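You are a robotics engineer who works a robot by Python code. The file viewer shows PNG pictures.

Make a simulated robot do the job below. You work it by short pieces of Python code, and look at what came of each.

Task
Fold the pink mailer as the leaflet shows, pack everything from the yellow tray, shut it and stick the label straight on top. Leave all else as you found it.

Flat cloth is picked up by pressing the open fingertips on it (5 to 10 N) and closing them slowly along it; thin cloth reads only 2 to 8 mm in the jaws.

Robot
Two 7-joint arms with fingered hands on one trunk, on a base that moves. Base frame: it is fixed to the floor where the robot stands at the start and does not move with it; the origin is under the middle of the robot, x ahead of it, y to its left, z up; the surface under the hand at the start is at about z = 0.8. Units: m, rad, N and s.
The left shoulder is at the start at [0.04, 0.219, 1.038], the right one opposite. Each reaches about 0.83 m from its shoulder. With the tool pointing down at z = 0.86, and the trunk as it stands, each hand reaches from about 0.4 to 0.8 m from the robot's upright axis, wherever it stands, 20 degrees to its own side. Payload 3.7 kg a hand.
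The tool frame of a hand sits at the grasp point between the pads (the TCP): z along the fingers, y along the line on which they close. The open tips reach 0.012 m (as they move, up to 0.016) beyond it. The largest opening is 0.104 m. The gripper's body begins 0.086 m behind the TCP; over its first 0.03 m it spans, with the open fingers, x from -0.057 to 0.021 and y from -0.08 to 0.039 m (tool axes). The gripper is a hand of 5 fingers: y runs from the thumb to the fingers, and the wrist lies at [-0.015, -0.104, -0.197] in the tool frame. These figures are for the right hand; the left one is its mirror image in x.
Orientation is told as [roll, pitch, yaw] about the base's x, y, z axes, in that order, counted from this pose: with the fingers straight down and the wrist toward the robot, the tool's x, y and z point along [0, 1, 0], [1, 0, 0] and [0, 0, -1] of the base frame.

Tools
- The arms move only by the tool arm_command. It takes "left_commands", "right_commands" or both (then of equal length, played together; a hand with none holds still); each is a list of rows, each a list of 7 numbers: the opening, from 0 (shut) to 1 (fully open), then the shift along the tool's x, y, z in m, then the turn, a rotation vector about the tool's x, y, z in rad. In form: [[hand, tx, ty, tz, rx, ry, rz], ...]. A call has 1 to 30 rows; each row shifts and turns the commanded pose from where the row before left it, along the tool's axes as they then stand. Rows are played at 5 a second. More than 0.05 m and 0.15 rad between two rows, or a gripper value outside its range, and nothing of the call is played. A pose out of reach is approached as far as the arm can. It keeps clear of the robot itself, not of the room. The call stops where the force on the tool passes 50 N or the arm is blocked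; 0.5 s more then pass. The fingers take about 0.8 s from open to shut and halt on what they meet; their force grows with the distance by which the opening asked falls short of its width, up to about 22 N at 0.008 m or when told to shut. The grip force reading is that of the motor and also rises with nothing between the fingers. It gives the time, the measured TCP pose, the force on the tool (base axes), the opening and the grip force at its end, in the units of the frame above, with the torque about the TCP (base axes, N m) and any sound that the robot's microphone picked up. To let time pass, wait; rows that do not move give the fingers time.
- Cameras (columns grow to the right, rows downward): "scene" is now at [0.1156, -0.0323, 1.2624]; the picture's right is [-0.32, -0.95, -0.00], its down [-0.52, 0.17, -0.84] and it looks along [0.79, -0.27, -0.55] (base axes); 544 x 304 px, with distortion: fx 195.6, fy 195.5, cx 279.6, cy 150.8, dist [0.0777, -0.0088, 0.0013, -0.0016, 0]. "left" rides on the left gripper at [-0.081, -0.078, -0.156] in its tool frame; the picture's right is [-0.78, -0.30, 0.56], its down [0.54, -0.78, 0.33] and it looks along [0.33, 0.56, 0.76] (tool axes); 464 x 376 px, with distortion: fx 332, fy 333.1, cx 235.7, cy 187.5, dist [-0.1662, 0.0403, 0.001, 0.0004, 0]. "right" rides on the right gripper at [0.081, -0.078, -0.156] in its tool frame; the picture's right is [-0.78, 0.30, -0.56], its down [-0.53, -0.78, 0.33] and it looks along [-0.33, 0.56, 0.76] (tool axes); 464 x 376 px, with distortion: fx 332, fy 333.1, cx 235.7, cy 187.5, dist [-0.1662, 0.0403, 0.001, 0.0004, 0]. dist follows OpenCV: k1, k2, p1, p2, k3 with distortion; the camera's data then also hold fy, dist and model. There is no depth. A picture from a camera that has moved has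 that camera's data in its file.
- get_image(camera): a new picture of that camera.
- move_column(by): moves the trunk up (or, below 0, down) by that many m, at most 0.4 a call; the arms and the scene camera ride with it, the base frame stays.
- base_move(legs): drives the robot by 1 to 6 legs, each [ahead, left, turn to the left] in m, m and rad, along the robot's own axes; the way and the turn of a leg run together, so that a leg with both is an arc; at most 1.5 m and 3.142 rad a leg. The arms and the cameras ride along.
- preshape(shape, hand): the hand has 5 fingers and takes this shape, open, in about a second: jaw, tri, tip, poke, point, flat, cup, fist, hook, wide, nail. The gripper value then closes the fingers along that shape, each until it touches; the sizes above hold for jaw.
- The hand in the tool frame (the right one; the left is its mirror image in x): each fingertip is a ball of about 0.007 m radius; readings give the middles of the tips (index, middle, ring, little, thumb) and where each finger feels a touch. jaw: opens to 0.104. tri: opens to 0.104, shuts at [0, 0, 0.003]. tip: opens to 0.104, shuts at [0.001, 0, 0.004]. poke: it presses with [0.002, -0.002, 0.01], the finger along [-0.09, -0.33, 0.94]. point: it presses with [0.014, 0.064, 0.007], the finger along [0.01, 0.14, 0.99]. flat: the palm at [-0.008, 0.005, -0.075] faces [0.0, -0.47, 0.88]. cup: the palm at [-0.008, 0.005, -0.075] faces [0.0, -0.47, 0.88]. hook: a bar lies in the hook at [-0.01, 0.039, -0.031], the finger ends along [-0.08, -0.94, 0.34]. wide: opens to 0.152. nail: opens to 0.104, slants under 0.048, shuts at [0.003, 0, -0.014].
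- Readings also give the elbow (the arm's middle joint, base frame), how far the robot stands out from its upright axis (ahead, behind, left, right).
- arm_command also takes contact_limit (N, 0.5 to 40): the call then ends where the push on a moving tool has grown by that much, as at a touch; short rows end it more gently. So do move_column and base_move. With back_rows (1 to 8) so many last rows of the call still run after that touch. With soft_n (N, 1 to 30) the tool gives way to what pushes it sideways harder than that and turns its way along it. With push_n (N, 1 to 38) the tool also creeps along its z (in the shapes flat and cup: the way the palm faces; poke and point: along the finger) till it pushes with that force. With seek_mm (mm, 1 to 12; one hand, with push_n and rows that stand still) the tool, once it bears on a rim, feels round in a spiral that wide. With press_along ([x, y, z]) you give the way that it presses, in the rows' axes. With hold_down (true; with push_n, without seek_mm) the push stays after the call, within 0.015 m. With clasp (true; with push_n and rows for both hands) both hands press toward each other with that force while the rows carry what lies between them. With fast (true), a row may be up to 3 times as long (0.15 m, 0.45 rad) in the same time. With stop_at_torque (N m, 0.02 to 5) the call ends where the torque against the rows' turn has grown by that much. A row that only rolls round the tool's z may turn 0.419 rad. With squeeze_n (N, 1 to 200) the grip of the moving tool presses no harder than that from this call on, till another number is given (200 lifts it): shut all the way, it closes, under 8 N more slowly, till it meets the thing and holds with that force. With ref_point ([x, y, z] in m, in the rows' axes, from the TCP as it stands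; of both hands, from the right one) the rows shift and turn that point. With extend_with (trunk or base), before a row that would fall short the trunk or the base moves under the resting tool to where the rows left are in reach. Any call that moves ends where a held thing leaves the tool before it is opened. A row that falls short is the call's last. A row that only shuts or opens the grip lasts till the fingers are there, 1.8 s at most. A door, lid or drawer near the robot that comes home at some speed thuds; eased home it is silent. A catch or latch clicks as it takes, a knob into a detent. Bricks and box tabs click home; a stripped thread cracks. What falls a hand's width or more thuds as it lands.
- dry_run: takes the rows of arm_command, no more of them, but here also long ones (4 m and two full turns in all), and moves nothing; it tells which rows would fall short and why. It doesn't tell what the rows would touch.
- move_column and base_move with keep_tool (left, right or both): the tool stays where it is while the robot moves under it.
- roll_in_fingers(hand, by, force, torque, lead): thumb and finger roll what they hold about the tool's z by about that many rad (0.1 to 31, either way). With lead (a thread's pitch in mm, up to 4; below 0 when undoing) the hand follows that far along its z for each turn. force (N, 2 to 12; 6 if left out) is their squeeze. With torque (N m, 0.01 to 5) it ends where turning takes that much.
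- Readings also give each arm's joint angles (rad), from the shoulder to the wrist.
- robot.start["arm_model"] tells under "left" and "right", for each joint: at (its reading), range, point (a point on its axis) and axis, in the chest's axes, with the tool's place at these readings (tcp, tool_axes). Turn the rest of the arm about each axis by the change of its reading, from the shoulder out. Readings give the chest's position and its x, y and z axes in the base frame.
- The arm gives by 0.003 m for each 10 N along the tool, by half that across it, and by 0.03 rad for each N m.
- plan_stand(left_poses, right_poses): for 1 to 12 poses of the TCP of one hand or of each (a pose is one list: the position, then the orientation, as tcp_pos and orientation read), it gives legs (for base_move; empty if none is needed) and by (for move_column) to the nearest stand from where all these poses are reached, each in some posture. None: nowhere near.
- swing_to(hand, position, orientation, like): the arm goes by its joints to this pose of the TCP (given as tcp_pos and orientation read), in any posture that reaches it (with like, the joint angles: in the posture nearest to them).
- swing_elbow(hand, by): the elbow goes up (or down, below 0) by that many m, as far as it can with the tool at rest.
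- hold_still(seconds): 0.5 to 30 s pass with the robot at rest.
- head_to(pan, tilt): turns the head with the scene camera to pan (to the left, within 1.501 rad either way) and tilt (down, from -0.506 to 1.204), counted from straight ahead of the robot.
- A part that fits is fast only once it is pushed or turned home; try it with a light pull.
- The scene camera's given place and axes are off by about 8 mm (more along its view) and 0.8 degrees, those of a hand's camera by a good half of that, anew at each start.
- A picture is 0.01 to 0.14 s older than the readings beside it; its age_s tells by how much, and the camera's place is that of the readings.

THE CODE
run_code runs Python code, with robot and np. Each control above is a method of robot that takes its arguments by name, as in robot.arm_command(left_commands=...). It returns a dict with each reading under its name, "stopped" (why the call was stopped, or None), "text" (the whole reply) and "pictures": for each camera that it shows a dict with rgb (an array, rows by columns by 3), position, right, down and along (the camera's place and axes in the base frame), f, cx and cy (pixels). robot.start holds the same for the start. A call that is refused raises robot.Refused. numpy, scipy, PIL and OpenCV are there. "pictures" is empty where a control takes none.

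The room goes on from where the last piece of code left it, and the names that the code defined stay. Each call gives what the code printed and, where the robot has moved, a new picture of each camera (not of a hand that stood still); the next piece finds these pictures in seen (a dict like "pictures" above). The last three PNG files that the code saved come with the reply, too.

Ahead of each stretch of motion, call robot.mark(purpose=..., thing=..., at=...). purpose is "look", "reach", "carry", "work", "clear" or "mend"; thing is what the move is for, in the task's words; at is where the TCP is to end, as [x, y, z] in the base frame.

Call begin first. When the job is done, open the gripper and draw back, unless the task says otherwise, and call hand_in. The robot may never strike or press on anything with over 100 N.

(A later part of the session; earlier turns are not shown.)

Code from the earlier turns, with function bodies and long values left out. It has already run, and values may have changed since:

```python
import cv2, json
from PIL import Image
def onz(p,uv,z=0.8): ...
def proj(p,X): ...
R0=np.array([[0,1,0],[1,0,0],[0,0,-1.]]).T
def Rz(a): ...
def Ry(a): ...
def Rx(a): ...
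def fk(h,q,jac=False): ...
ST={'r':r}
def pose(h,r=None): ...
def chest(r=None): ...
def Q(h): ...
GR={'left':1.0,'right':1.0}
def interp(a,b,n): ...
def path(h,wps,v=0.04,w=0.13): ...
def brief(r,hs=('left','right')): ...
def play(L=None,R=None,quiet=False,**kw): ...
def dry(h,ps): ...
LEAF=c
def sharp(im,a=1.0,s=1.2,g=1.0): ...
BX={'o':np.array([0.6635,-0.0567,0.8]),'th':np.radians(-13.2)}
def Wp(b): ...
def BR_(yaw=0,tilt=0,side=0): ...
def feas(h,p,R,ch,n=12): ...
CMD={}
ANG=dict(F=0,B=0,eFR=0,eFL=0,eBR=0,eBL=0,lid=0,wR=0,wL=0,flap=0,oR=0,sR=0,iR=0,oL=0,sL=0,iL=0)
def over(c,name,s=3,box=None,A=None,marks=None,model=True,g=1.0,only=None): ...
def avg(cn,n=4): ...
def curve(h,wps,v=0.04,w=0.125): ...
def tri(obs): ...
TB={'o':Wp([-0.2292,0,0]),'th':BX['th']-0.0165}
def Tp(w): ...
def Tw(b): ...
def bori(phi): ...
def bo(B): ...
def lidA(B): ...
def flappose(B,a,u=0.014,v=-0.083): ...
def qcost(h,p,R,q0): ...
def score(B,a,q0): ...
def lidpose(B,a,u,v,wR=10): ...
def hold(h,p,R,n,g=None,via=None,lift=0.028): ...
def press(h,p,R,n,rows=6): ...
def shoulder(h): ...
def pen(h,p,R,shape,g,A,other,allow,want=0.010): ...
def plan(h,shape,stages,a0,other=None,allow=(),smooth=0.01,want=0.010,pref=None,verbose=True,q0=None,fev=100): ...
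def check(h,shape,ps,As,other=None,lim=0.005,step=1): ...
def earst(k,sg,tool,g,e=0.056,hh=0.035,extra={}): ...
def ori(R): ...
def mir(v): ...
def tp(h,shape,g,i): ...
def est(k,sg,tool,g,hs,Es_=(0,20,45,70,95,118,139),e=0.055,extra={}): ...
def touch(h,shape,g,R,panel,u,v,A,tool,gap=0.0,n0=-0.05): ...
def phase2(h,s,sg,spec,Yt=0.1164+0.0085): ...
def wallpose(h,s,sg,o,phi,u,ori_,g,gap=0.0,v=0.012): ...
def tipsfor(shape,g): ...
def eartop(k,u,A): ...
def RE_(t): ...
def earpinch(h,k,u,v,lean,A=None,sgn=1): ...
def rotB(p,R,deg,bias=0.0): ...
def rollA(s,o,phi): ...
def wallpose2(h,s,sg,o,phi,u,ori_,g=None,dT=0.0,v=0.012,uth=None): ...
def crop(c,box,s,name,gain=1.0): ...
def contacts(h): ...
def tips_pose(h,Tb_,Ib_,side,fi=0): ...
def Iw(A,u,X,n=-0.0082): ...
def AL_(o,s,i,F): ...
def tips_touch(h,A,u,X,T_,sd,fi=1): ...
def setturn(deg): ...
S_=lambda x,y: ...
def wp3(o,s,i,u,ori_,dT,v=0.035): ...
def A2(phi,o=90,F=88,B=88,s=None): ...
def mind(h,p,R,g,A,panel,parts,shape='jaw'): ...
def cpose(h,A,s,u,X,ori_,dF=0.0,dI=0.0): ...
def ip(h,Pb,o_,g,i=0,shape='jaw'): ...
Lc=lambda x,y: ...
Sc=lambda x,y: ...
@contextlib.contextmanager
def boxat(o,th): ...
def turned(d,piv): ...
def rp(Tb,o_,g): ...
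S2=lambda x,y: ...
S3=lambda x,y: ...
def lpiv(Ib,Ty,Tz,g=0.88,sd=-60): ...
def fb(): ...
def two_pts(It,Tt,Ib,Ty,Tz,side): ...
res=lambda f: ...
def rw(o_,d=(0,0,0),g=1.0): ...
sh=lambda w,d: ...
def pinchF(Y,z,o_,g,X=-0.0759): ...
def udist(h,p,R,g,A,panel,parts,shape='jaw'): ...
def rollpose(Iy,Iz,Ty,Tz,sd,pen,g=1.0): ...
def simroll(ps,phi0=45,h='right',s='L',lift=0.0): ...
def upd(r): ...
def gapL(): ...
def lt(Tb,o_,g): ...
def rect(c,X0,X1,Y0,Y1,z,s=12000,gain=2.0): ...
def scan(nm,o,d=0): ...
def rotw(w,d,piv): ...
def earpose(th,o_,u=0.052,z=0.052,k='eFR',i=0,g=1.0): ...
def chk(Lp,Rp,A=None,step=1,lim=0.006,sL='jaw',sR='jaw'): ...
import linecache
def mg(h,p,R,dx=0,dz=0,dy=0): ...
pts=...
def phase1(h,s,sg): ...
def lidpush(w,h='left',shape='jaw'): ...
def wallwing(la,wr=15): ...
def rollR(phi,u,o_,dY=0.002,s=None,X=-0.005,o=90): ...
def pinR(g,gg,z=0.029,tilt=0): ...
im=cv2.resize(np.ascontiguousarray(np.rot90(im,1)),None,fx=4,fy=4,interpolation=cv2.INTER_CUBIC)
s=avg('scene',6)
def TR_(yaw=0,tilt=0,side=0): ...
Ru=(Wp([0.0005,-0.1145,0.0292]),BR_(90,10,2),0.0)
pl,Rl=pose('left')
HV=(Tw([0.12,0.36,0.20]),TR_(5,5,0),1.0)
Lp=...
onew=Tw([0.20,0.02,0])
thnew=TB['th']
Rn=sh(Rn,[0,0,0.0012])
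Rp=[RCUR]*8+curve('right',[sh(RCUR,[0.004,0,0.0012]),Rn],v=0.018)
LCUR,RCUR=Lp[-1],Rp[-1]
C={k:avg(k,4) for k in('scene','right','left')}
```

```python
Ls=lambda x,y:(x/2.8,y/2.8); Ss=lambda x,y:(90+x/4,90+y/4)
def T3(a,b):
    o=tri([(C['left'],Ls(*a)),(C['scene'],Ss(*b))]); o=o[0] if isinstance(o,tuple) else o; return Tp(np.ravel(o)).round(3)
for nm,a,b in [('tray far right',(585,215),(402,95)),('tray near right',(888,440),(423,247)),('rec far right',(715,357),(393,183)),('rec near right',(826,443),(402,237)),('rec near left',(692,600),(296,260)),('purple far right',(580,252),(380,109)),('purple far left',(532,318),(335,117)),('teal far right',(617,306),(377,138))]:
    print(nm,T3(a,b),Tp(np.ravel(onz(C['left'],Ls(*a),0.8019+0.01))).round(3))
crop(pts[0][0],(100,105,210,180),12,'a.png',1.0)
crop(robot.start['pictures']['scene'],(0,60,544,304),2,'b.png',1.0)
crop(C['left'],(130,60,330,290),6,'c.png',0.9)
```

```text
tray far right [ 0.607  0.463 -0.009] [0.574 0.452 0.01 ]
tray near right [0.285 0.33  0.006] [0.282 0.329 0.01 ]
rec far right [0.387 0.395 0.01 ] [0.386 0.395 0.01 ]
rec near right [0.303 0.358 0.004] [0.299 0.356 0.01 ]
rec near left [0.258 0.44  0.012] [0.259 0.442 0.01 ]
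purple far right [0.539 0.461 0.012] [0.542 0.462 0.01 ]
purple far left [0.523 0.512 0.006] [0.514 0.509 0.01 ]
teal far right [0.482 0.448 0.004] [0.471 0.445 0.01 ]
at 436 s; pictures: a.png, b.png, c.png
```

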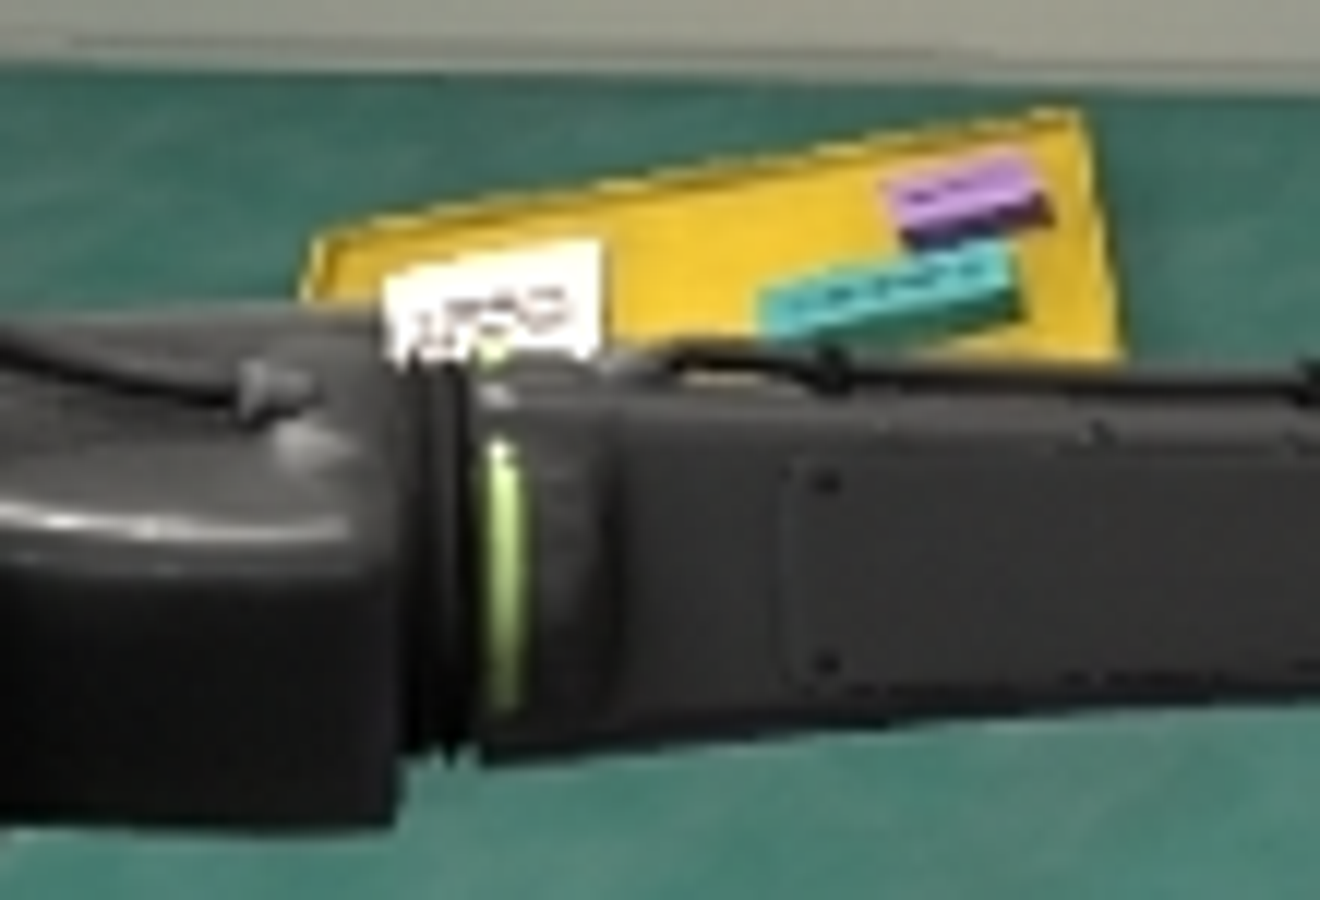

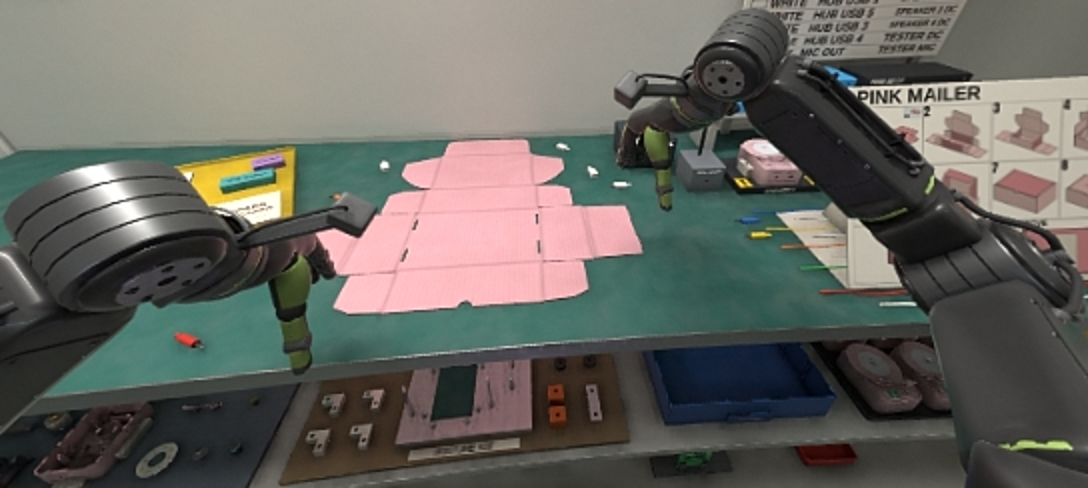

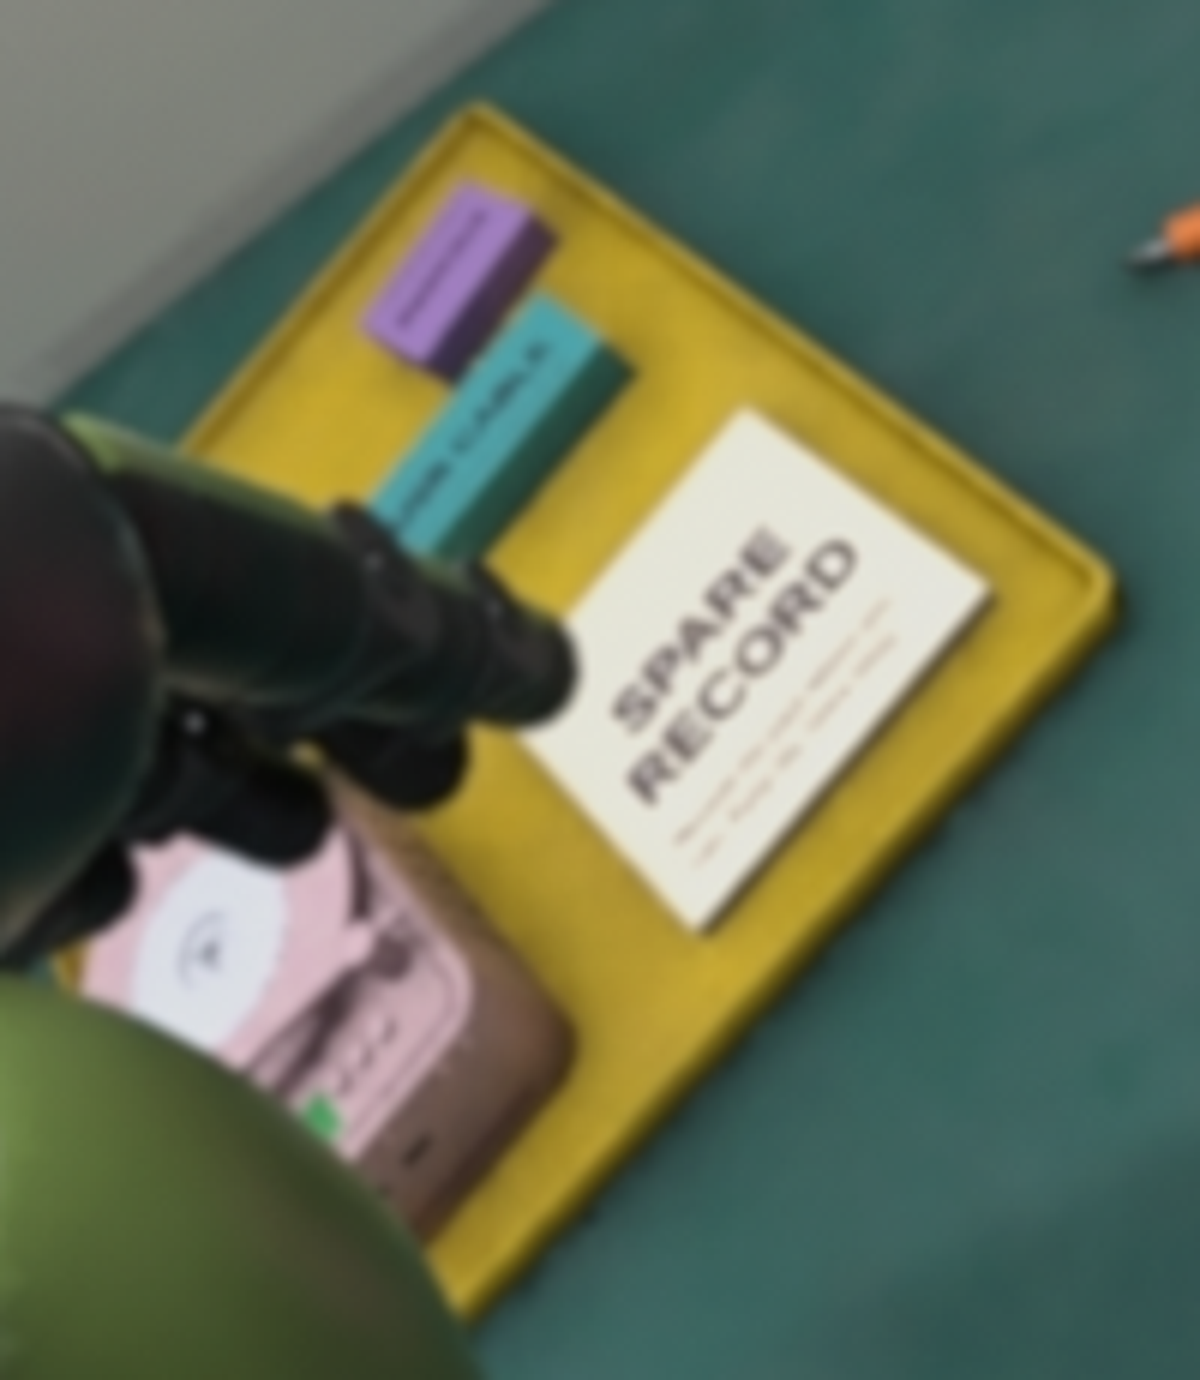

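```python
ch=chest(); rob=np.array([0.0266,0.0752,0])
def mgT(h,p,R,X,Y,dz=0,n=8):
    d=Tw([X,Y,0])-rob; d[2]=dz; f=feas(h,p,R,(ch[0]+d,ch[1]),n); return ' -- ' if f is None else '%.2f'%f[0]
cands=[('spk',[0.25,0.55,0.03],(22,0,0)),('spk90',[0.25,0.55,0.03],(-68,0,0)),('rec',[0.32,0.42,0.012],(22,0,0)),('rec90',[0.32,0.42,0.012],(-68,0,0)),('guide',[0.42,0.63,0.012],(22,0,0)),('guide90',[0.42,0.63,0.012],(-68,0,0)),('purple',[0.50,0.475,0.015],(22,0,0)),('purple t15',[0.50,0.475,0.015],(22,15,0)),('teal',[0.43,0.48,0.015],(22,0,0)),('box',[0.2,-0.03,0.015],(0,0,0)),('box90',[0.2,-0.03,0.015],(-90,0,0)),('boxhi',[0.17,0.02,0.15],(-45,0,0))]
print([c[0] for c in cands])
for X,Y,dz in [(-0.31,0.15,0),(-0.31,0.23,0),(-0.31,0.30,0),(-0.31,0.23,-0.08),(-0.31,0.23,0.06)]:
    print(X,Y,dz,' '.join(mgT('left',Tw(p),TR_(*o_),X,Y,dz) for _,p,o_ in cands))
```

```text
['spk', 'spk90', 'rec', 'rec90', 'guide', 'guide90', 'purple', 'purple t15', 'teal', 'box', 'box90', 'boxhi']
-0.31 0.15 0 0.91 0.68 0.82 0.56  --   --   --   --   --  0.11 0.21 0.47
-0.31 0.23 0 0.79 0.79 0.71 0.74  --   --   --   --  0.32  --   --  0.22
-0.31 0.3 0 0.65 0.90 0.63 0.78 0.41  --   --   --  0.10  --   --   -- 
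-0.31 0.23 -0.08 0.63 0.76 0.56 0.81 0.33  --   --   --  0.51  --   --  0.18
-0.31 0.23 0.06 0.90 0.76 0.82 0.56  --   --   --   --   --   --   --  0.24
at 436 s; pictures: none, as the robot has not moved
```

```python
cands=[('spk90',[0.25,0.55,0.03],(-68,0,0)),('rec90',[0.32,0.42,0.012],(-68,0,0)),('guide',[0.42,0.63,0.012],(22,0,0)),('guide90',[0.42,0.63,0.012],(-68,0,0)),('guide90s',[0.42,0.63,0.012],(-68,0,25)),('purple',[0.50,0.475,0.015],(22,0,0)),('purple t12',[0.50,0.475,0.015],(22,12,0)),('purple t20',[0.50,0.475,0.015],(22,20,0)),('purple s40',[0.50,0.475,0.015],(-68,0,40)),('teal',[0.43,0.48,0.015],(22,0,0)),('box',[0.14,0.02,0.015],(0,0,0)),('box90',[0.14,0.02,0.015],(-90,0,0)),('boxhi',[0.12,0.05,0.15],(-45,0,0))]
print([c[0] for c in cands])
for X,Y,dz in [(-0.30,0.25,0),(-0.30,0.25,-0.08),(-0.30,0.30,-0.08),(-0.30,0.30,-0.14),(-0.29,0.34,-0.12)]:
    print(X,Y,dz,' '.join(mgT('left',Tw(p),TR_(*o_),X,Y,dz) for _,p,o_ in cands))
q=Q('left'); pp,RR,pts_,J=fk('left',q,True); print(np.round(pts_,3), ch[0])
print(ST['r']['stands out'])
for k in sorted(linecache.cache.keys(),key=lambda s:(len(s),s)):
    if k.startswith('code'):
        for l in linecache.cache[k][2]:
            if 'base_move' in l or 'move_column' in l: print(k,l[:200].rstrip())
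```

```text
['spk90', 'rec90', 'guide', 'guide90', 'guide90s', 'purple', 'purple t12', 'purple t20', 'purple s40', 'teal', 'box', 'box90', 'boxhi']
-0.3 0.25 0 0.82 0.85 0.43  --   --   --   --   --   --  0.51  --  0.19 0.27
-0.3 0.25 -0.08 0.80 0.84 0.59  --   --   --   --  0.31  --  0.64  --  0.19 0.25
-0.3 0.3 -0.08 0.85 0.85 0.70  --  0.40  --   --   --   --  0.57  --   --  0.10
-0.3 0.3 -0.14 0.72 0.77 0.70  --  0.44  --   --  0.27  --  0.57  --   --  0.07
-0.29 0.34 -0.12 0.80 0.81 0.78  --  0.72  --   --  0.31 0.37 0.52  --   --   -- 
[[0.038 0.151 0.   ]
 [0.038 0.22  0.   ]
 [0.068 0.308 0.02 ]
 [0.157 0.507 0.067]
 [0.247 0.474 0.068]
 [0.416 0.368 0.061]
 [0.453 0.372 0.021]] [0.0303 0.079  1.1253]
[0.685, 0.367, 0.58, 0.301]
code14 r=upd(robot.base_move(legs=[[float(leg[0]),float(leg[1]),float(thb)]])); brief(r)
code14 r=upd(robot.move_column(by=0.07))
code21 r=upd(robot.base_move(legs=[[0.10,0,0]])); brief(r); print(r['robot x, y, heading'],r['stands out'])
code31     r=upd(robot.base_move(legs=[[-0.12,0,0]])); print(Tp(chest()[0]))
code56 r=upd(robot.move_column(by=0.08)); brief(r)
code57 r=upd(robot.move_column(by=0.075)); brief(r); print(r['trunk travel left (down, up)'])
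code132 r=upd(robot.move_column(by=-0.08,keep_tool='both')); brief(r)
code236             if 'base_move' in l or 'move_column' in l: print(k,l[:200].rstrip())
at 436 s; pictures: none, as the robot has not moved
```

```python
def mgS(h,p,R,X,Y,hd,dz=0,n=8):
    th=TB['th']+np.radians(hd); c0=Tw([X,Y,0]); c0[2]=ch[0][2]+dz; c0=c0+Rz(th)@np.array([0.003,0.004,0])
    f=feas(h,p,R,(c0,Rz(th) if ch[1][0,1]>0 and False else Rch(th)),n); return ' -- ' if f is None else '%.2f'%f[0]
Rch=(lambda th:Rz(th)) if np.allclose(ch[1],Rz(-0.229),atol=0.02) else (lambda th:Rz(th).T)
print(np.allclose(ch[1],Rz(-0.229),atol=0.02))
cands+= [('boxB',[0.2,-0.03,0.015],(0,0,0)),('boxB90',[0.2,-0.03,0.015],(-90,0,0)),('boxB45',[0.2,-0.03,0.015],(-40,0,0))]
print([c[0] for c in cands])
for X,Y,hd,dz in [(-0.34,0.22,-35,-0.08),(-0.34,0.27,-35,-0.08),(-0.33,0.27,-45,-0.08),(-0.33,0.22,-45,-0.08),(-0.33,0.30,-45,-0.08),(-0.33,0.27,-45,0)]:
    print(X,Y,hd,dz,' '.join(mgS('left',Tw(p),TR_(*o_),X,Y,hd,dz) for _,p,o_ in cands))
cb=pts[7][0]
def rectF(c,z,s=900):
    xs=np.arange(0.6,-0.4,-1/s); ys=np.arange(0.5,-0.5,-1/s); XX,YY=np.meshgrid(xs,ys,indexing='ij')
    P_=np.array([0.0266,0.0752,0])+np.c_[XX.ravel(),YY.ravel(),np.full(XX.size,z)]@Rz(-0.227).T
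    uv=proj(c,P_).reshape(XX.shape+(2,)).astype(np.float32)
    im=cv2.remap(c['rgb'].astype(np.float32)*1.6,uv[...,0],uv[...,1],cv2.INTER_LINEAR); im=np.clip(im,0,255).astype(np.uint8).copy()
    for rr in(0.265,0.30): cv2.circle(im,(int(0.5*s),int(0.6*s)),int(rr*s),(255,0,0),1)
    return im
Image.fromarray(np.hstack([rectF(cb,0.2,600),rectF(cb,0.3,600)])).save('a.png')
```

```text
True
['spk90', 'rec90', 'guide', 'guide90', 'guide90s', 'purple', 'purple t12', 'purple t20', 'purple s40', 'teal', 'box', 'box90', 'boxhi', 'boxB', 'boxB90', 'boxB45']
-0.34 0.22 -35 -0.08 0.68 0.78 1.04  --  0.62 0.74 0.98 0.99 0.95 0.88 0.08 0.76 0.35 0.24 0.99 0.69
-0.34 0.27 -35 -0.08 0.70 0.94 0.98  --  0.88 0.78 0.98 0.96 1.04 0.80 0.12 0.91 0.35 0.30 0.82 0.70
-0.33 0.27 -45 -0.08 0.40 0.75 0.72  --  0.69 0.92 0.92 0.95 0.93 0.90 0.07 0.69 0.28 0.19 1.02 0.64
-0.33 0.22 -45 -0.08 0.39 0.69 0.70  --  0.70 0.90 1.02 0.98 0.85 0.85 0.07 0.56 0.29 0.15 0.90 0.64
-0.33 0.3 -45 -0.08 0.42 0.80 0.75  --  0.72 0.88 0.87 0.87 0.97 0.78 0.08 0.79 0.29 0.22 1.01 0.65
-0.33 0.27 -45 0 0.47 0.69 0.82  --  0.83 0.97 1.06 1.06 1.05 1.02 0.15 0.75 0.39 0.32 1.10 0.79
at 436 s; pictures: a.png
```

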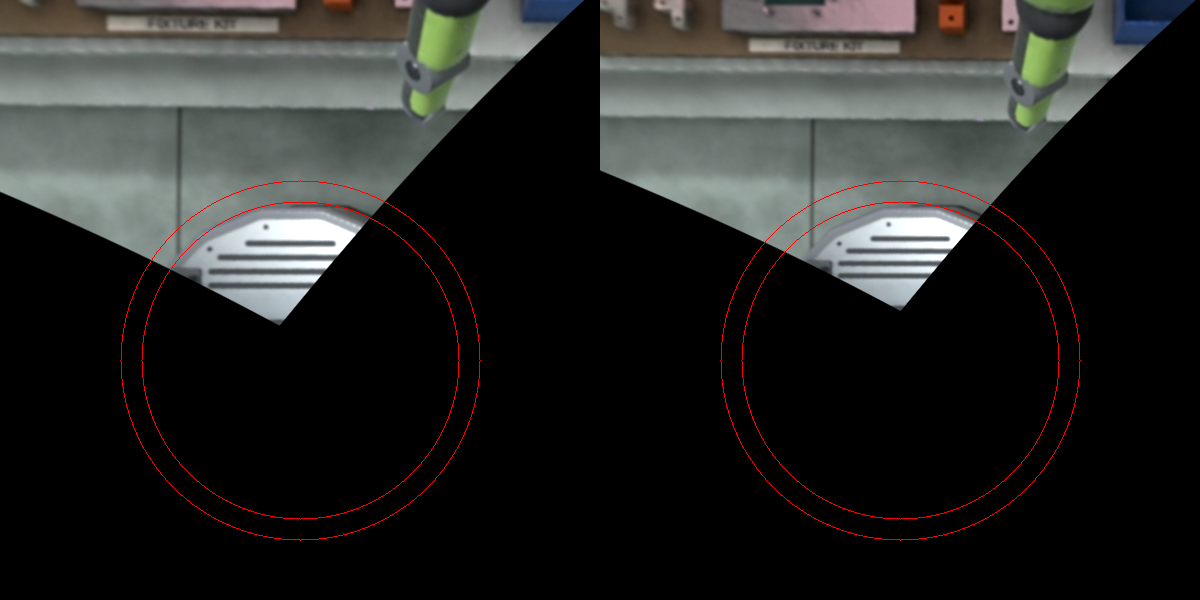

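```python
print(' '.join(mgS('left',Tw(p),TR_(*o_),-0.34,0.25,-38,0) for _,p,o_ in cands))
CMD['right']=RCUR[:2]
Ro=(RCUR[0],RCUR[1],0.33)
RREST=(Tw([-0.02,-0.32,0.14]),TR_(25,10,0),0.6)
r=play(R=[Ro]*2,quiet=True); CMD['right']=RCUR[:2]
Rp=curve('right',[sh(Ro,[0,-0.002,0.04]),(Wp([-0.02,-0.125,0.125]),BR_(80,10,2),0.4),RREST],v=0.035); dry('right',Rp)
robot.mark(purpose='clear',thing='pink mailer right wall',at=RREST[0].tolist())
r=play(R=Rp); RCUR=Rp[-1]
C={k:avg(k,3) for k in('scene',)}; over(C['scene'],'a.png',6,(200,70,380,200))
```

```text
0.58 0.71 1.03  --  0.69 0.74 1.00 1.07 0.93 0.92 0.20 0.85 0.46 0.38 0.96 0.83
right right hand would fall short: row 11, 12, 13, 14 (row 11: joint 3, 7 at its end (1 is at the shoulder); short by 0.018 m and 0.052 rad; another posture of the arm reaches the last pose; with extend_with the robot looks for a place from which the rows are in reach)
right fingertips at the last pose, as now bent (base frame): [[0.367, -0.306, 0.942], [0.371, -0.323, 0.943], [0.374, -0.339, 0.946], [0.376, -0.353, 0.958], [0.321, -0.322, 0.934]]
  off right [ 0.1076  0.0821 -0.0016] 0.339
t 441.1 stopped: None
  right [ 0.4527 -0.2347  0.9403] [ 0.019 -0.168  0.537] F [-0.2, -0.6, 0.2] T [0.01, -0.02, 0.01] w 0.0549 ff 0.0
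  > right hand out of reach, approached as far as the arm can: row 11 (row 11: joint 3, 7 at its end (1 is at the shoulder); short by 0.018 m and 0.052 rad)
  > right joints allow a turn about the tool's z of: [0.0, -6.109]
at 441 s; pictures: scene, right, a.png
```

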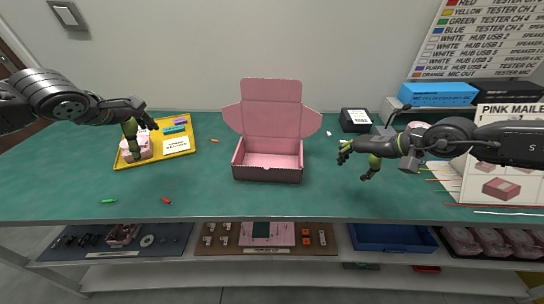

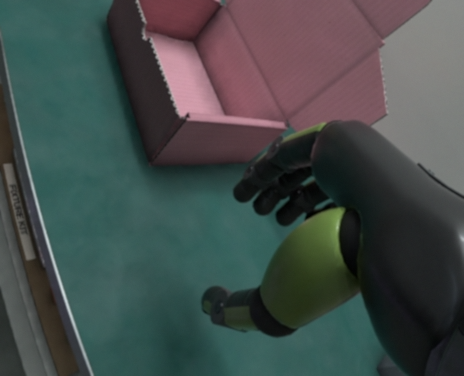

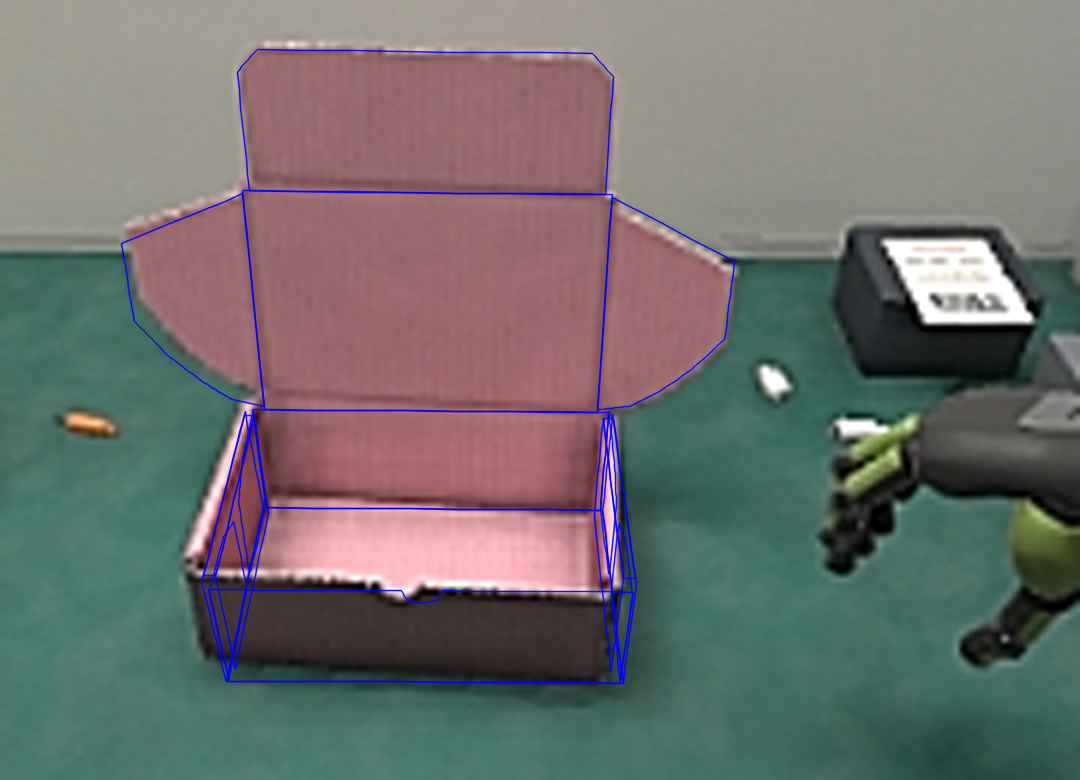

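```python
RCUR=(*pose('right'),0.53); GR['right']=0.53
def leg_to(X,Y,hd):
    x,y,h=ST['r']['robot x, y, heading']; tgt=Tw([X,Y,0]); th=TB['th']+np.radians(hd)-h
    d=(Rz(-h)@np.array([tgt[0]-x,tgt[1]-y,0])); k=1 if abs(th)<1e-6 else (th/2)/np.sin(th/2); v=k*Rz(-th/2)@d
    return [float(v[0]),float(v[1]),float(th)]
lg=leg_to(-0.34,0.25,-38); print(lg,Q('right'),ST['r']['right_elbow'])
print([mgS('left',LCUR[0],LCUR[1],-0.42+0.08*f,-0.013+0.263*f,-38*f) for f in (0,0.5,1)])
```

```text
[-0.008191625557034168, 0.2799817958000722, -0.6704818563893739] [ 2.311  1.007 -2.539  1.974 -1.201  0.342  3.007] [0.0937, -0.4318, 1.2315]
['0.72', '0.18', ' -- ']
at 441 s; pictures: none, as the robot has not moved
```

```python
V1={k:avg(k,3) for k in('scene','left','right')}
lg=leg_to(-0.34,0.235,0.4); print(lg)
robot.mark(purpose='reach',thing='yellow tray',at=Tw([0.20,0.61,0.2]).tolist())
r=upd(robot.base_move(legs=[lg])); brief(r); x,y,h=r['robot x, y, heading']; print(Tp(np.array([x,y,0])),np.degrees(h-TB['th']))
LCUR=(*pose('left'),1.0); RCUR=(*pose('right'),0.53); print(Tp(LCUR[0]),Tp(RCUR[0]))
V2={k:avg(k,4) for k in('scene','left')}
over(V2['left'],'c.png',3,model=False,g=0.9); crop(V2['scene'],(120,90,300,200),7,'a.png')
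```

```text
[0.08266297376437591, 0.2471274527216451, -0.0002754236235511798]
t 443.5 stopped: None
  left [0.7747 0.5336 0.9942] [ 0.011 -0.086 -0.141] F [0.3, 0.2, -0.4] T [0.0, 0.01, 0.0] w 0.104 ff 0.1
  right [ 0.5878 -0.013   0.9401] [ 0.019 -0.168  0.541] F [0.6, 0.5, -0.1] T [0.02, 0.0, 0.01] w 0.0549 ff 0.0
[-0.3413  0.2334 -0.8019] 0.5303721702338479
[0.2005 0.6068 0.1923] [0.1455 0.0318 0.1382]
at 443 s; pictures: scene, right, left, c.png, a.png
```

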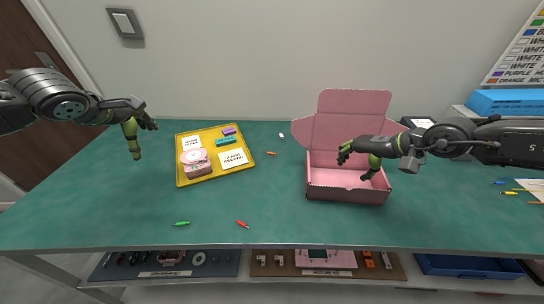

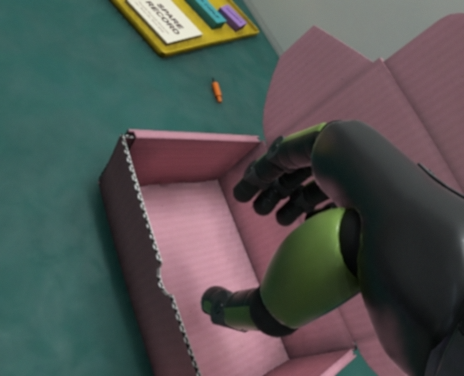

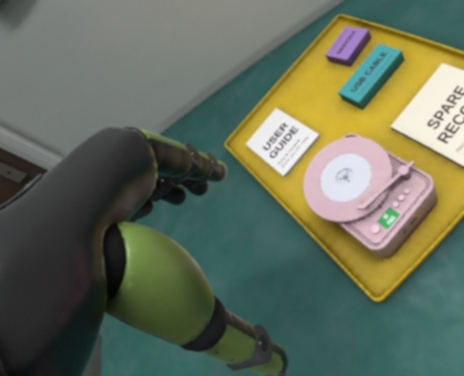

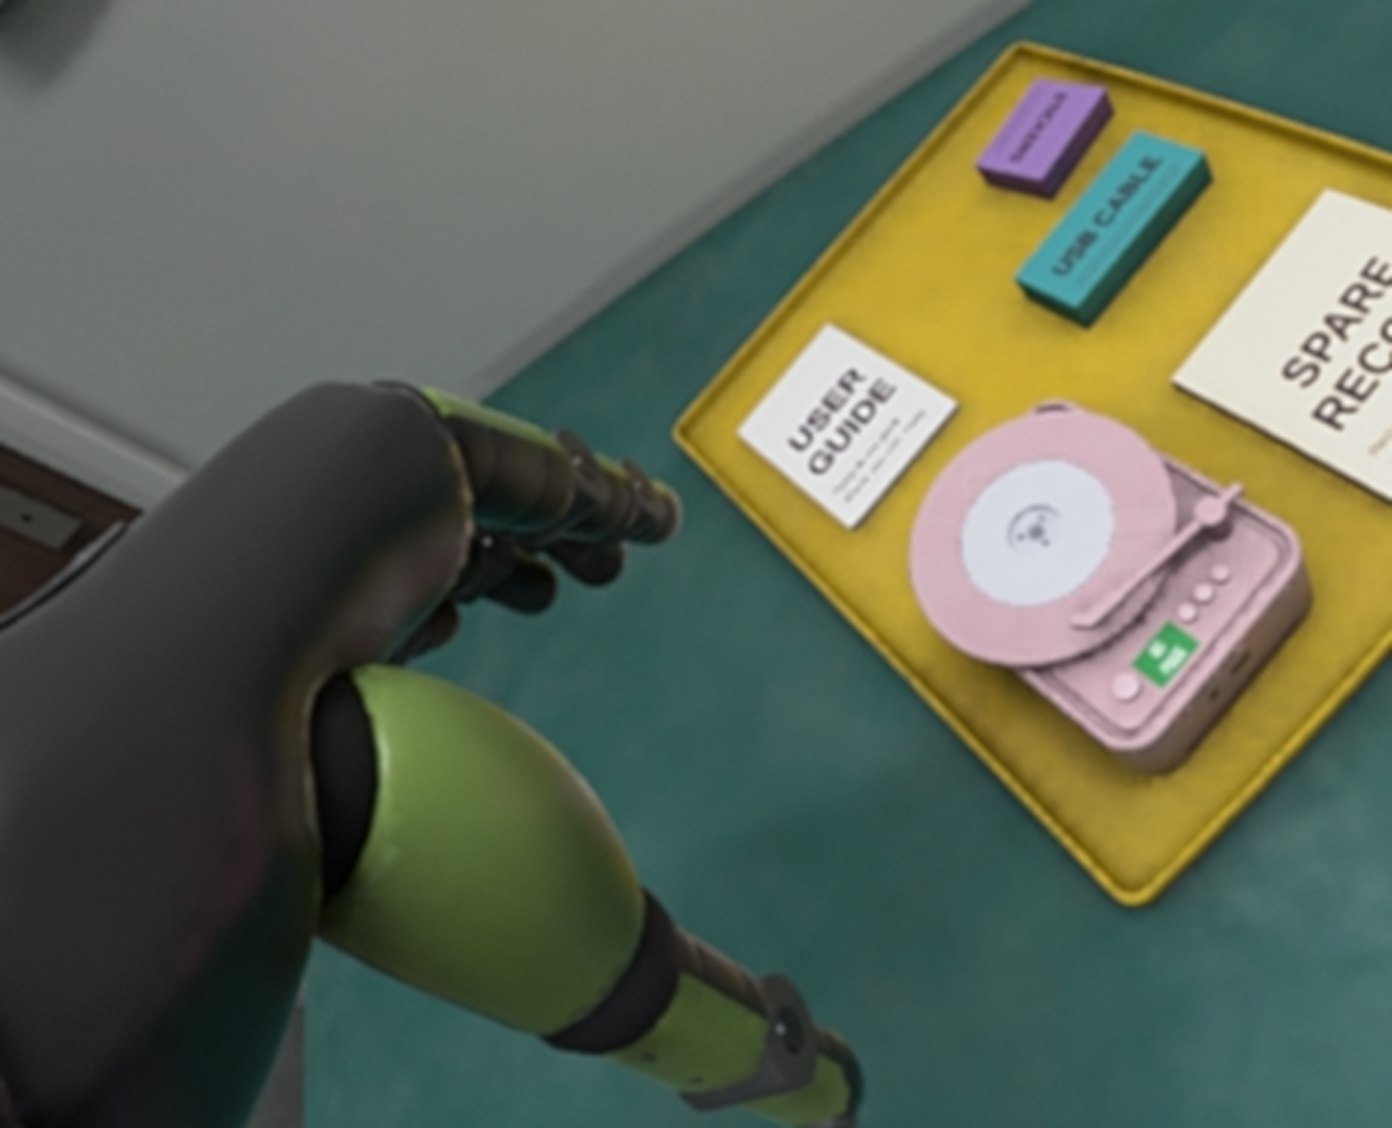

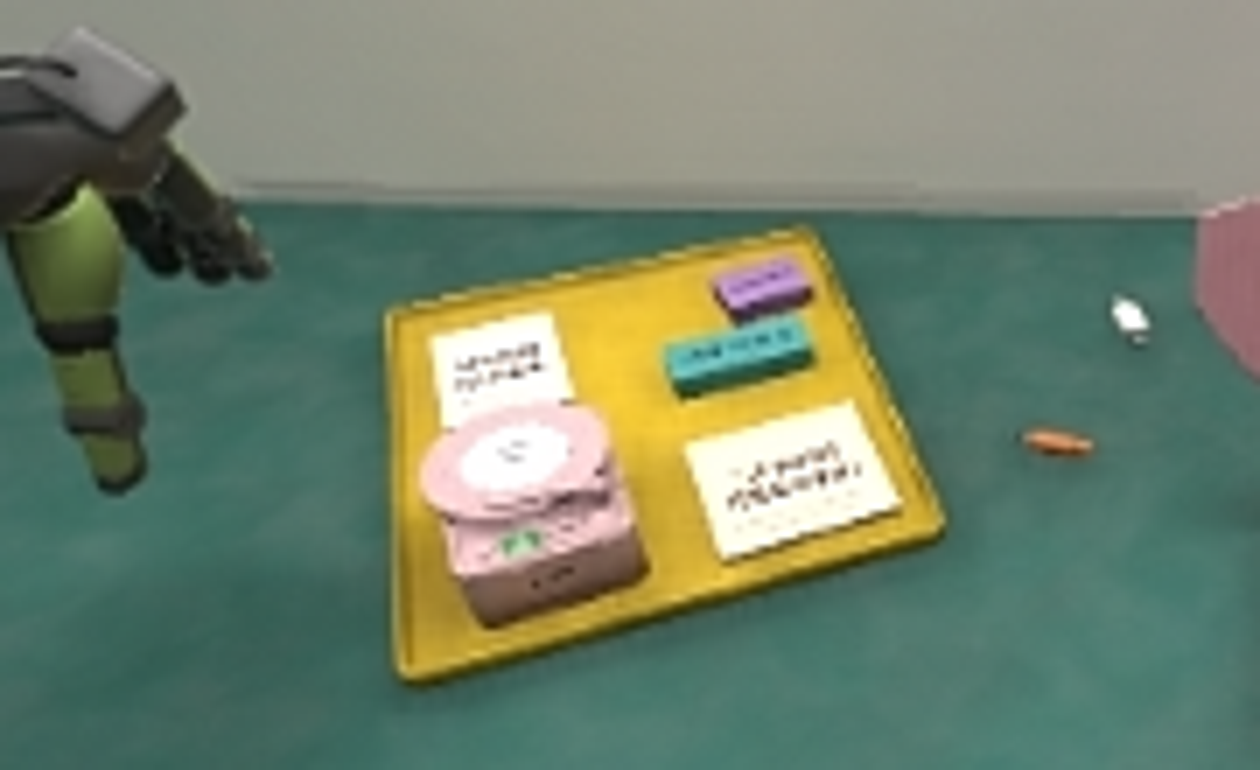

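```python
A1=lambda x,y:(130+x/6,60+y/6); B2=lambda x,y:(x/3,y/3); S7=lambda x,y:(120+x/7,90+y/7)
def TT(a,b,s=None):
    X,e=tri([(V1['left'],A1(*a)),(V2['left'],B2(*b))]+([(V2['scene'],S7(*s))] if s else [])); return Tp(X).round(4),e
for nm,a,b in [('tray far right',(477,100),(1020,42)),('purple FR',(467,178),(1040,80)),('purple NR',(527,205),(1104,85)),('purple NL',(425,368),(1040,182)),('purple FL',(360,323),(978,165)),('purple NR bot',(558,238),(1113,108)),('teal FR',(542,292),(1140,130)),('teal NR',(602,338),(1206,153)),('teal NR bot',(636,372),(1213,176)),('rec FR',(748,402),(1327,189)),('disc',(207,957),(1037,530)),('pivot',(395,957),(1210,512)),('sticker',(320,1115),(1180,635))]:
    print(nm,TT(a,b))
def rectT(c,X0,X1,Y0,Y1,z,s=2500,gain=1.0,grid=True):
    with boxat(TB['o'],TB['th']): im=rect(c,X0,X1,Y0,Y1,z,s,gain).copy()
    if grid:
        for x in np.arange(np.ceil(X0/0.05)*0.05,X1,0.05): cv2.line(im,(0,int((X1-x)*s)),(im.shape[1],int((X1-x)*s)),(0,0,255),1); cv2.putText(im,'%.2f'%x,(2,int((X1-x)*s)-3),0,0.5,(255,255,255),1)
        for y in np.arange(np.ceil(Y0/0.05)*0.05,Y1,0.05): cv2.line(im,(int((Y1-y)*s),0),(int((Y1-y)*s),im.shape[0]),(0,0,255),1); cv2.putText(im,'%.2f'%y,(int((Y1-y)*s)+3,14),0,0.5,(255,255,255),1)
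    return im
Image.fromarray(rectT(V2['left'],0.14,0.60,0.30,0.76,0.006)).save('a.png'); Image.fromarray(rectT(V1['left'],0.14,0.60,0.30,0.76,0.006)).save('b.png')
crop(V2['left'],(235,95,445,265),6,'c.png',0.95)
```

```text
tray far right (array([0.5792, 0.4528, 0.0076]), [0.1, 0.2])
purple FR (array([0.5361, 0.4584, 0.0141]), [0.1, 0.1])
purple NR (array([0.5021, 0.4389, 0.0174]), [0.3, 0.3])
purple NL (array([0.4751, 0.4866, 0.0124]), [0.6, 0.7])
purple FL (array([0.5068, 0.505 , 0.0153]), [0.1, 0.1])
purple NR bot (array([0.5017, 0.4394, 0.0025]), [0.6, 0.8])
teal FR (array([0.4636, 0.4403, 0.0179]), [0.3, 0.4])
teal NR (array([0.4324, 0.4261, 0.0174]), [0.0, 0.1])
teal NR bot (array([0.4324, 0.4264, 0.0022]), [0.6, 0.8])
rec FR (array([0.3942, 0.3972, 0.005 ]), [0.0, 0.0])
disc (array([0.2945, 0.5524, 0.0484]), [1.1, 1.5])
pivot (array([0.2737, 0.5025, 0.0406]), [2.0, 2.9])
sticker (array([0.2428, 0.5274, 0.0422]), [0.7, 1.0])
at 443 s; pictures: a.png, b.png, c.png
```

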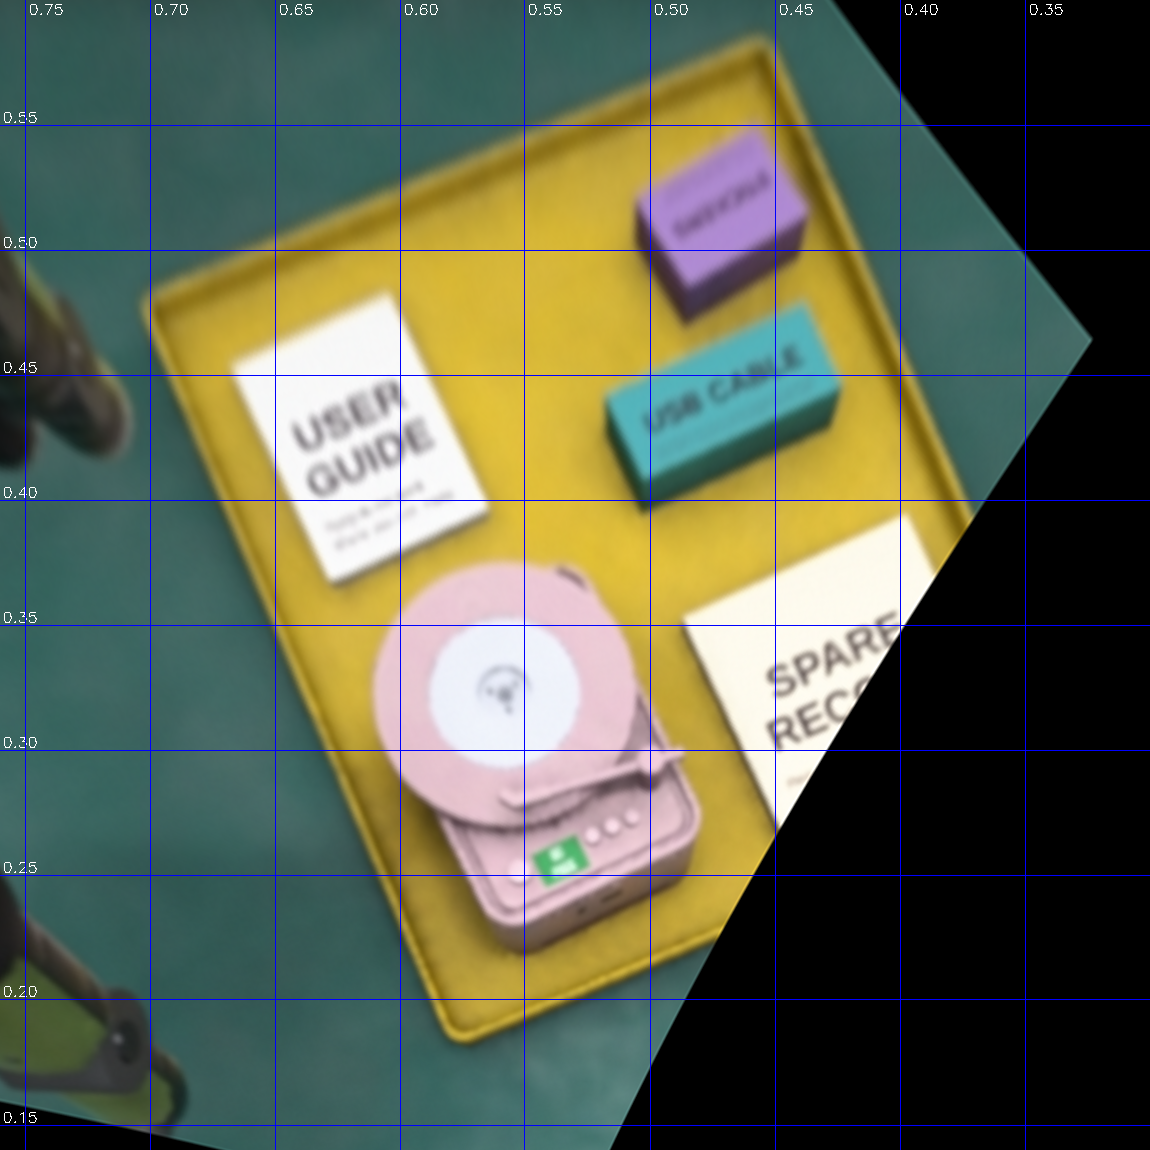

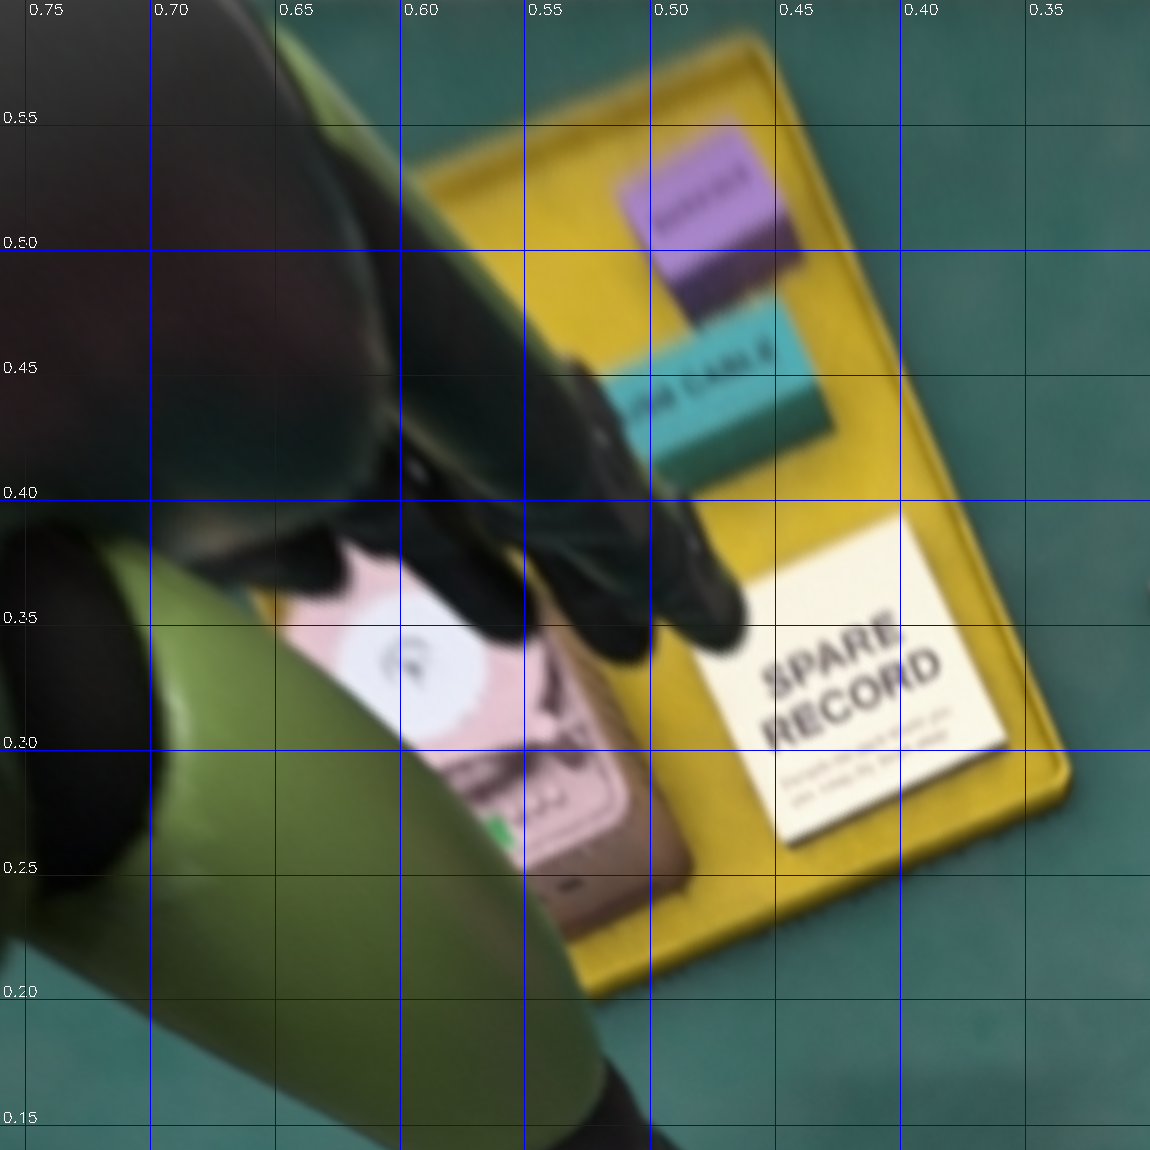

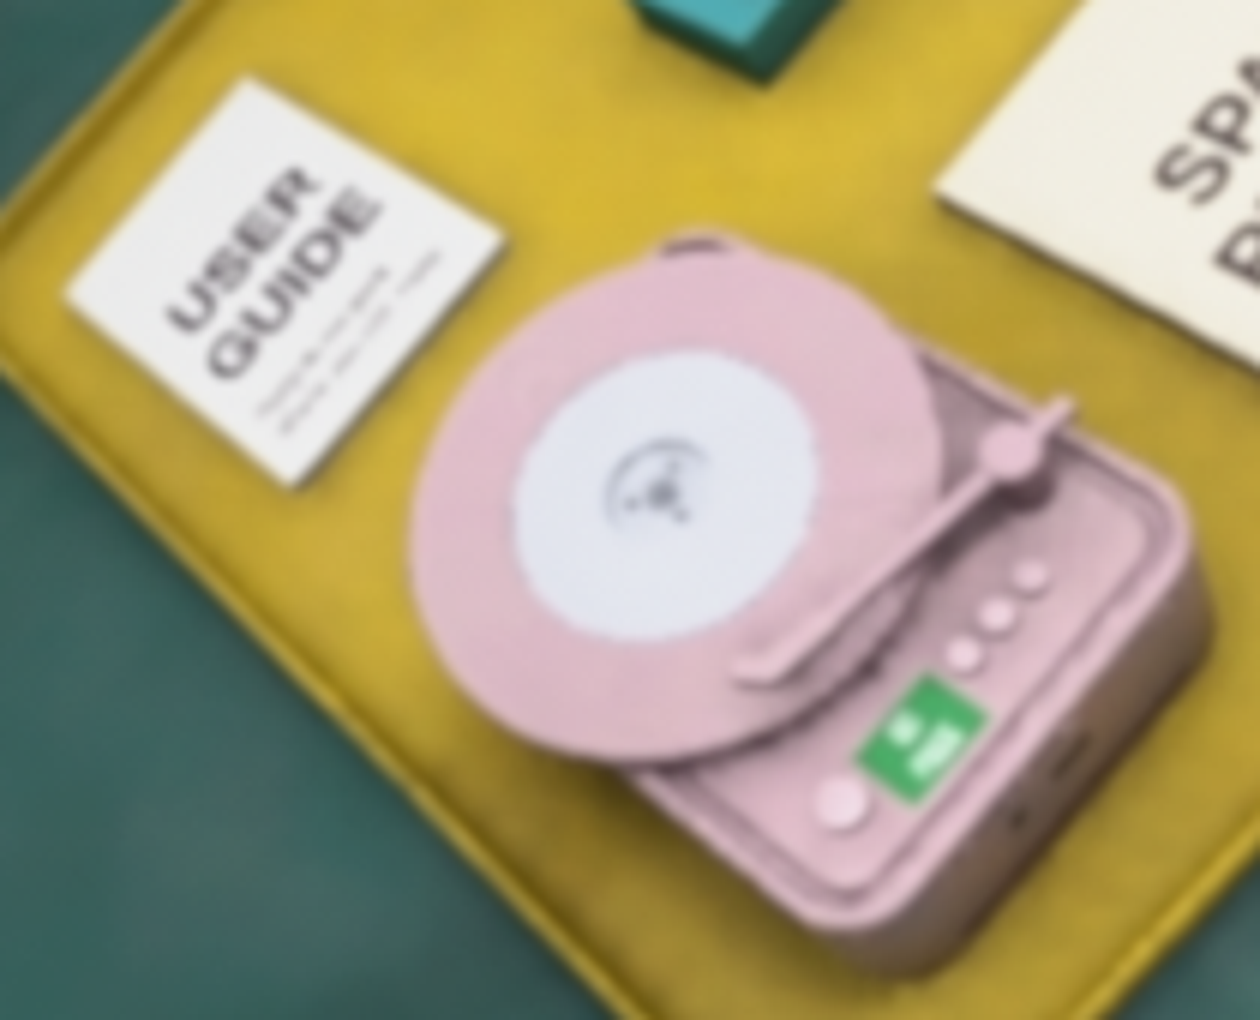

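```python
def rectF2(c,o,yaw,hx,hy,z,s=5000,gain=1.0,step=0.01):
    with boxat(Tw([o[0],o[1],0]),TB['th']+np.radians(yaw)): im=rect(c,-hx,hx,-hy,hy,z,s,gain).copy()
    for x in np.arange(-np.floor(hx/step)*step,hx,step):
        w=im.shape[1] if abs(x)<1e-6 else 14; cv2.line(im,(0,int((hx-x)*s)),(w,int((hx-x)*s)),(0,0,255),1); cv2.putText(im,'%d'%round(x*1000),(16,int((hx-x)*s)+4),0,0.4,(255,255,255),1)
    for y in np.arange(-np.floor(hy/step)*step,hy,step):
        w=im.shape[0] if abs(y)<1e-6 else 14; cv2.line(im,(int((hy-y)*s),0),(int((hy-y)*s),w),(0,0,255),1); cv2.putText(im,'%d'%round(y*1000),(int((hy-y)*s)-8,28),0,0.4,(255,255,255),1)
    return im
SP0=(0.28,0.541)
Image.fromarray(np.hstack([rectF2(V2['left'],SP0,23,0.08,0.07,z,4500) for z in (0.040,0.048)])).save('a.png')
Image.fromarray(np.hstack([rectF2(V2['left'],SP0,23,0.08,0.07,0.002,4500),rectF2(V1['left'],SP0,23,0.08,0.07,0.040,4500)])).save('b.png')
Image.fromarray(np.hstack([rectF2(V2['scene'],SP0,23,0.08,0.07,0.040,4500),rectF2(V1['left'],SP0,23,0.08,0.07,0.002,4500)])).save('c.png')
```

```text
at 443 s; pictures: a.png, b.png, c.png
```

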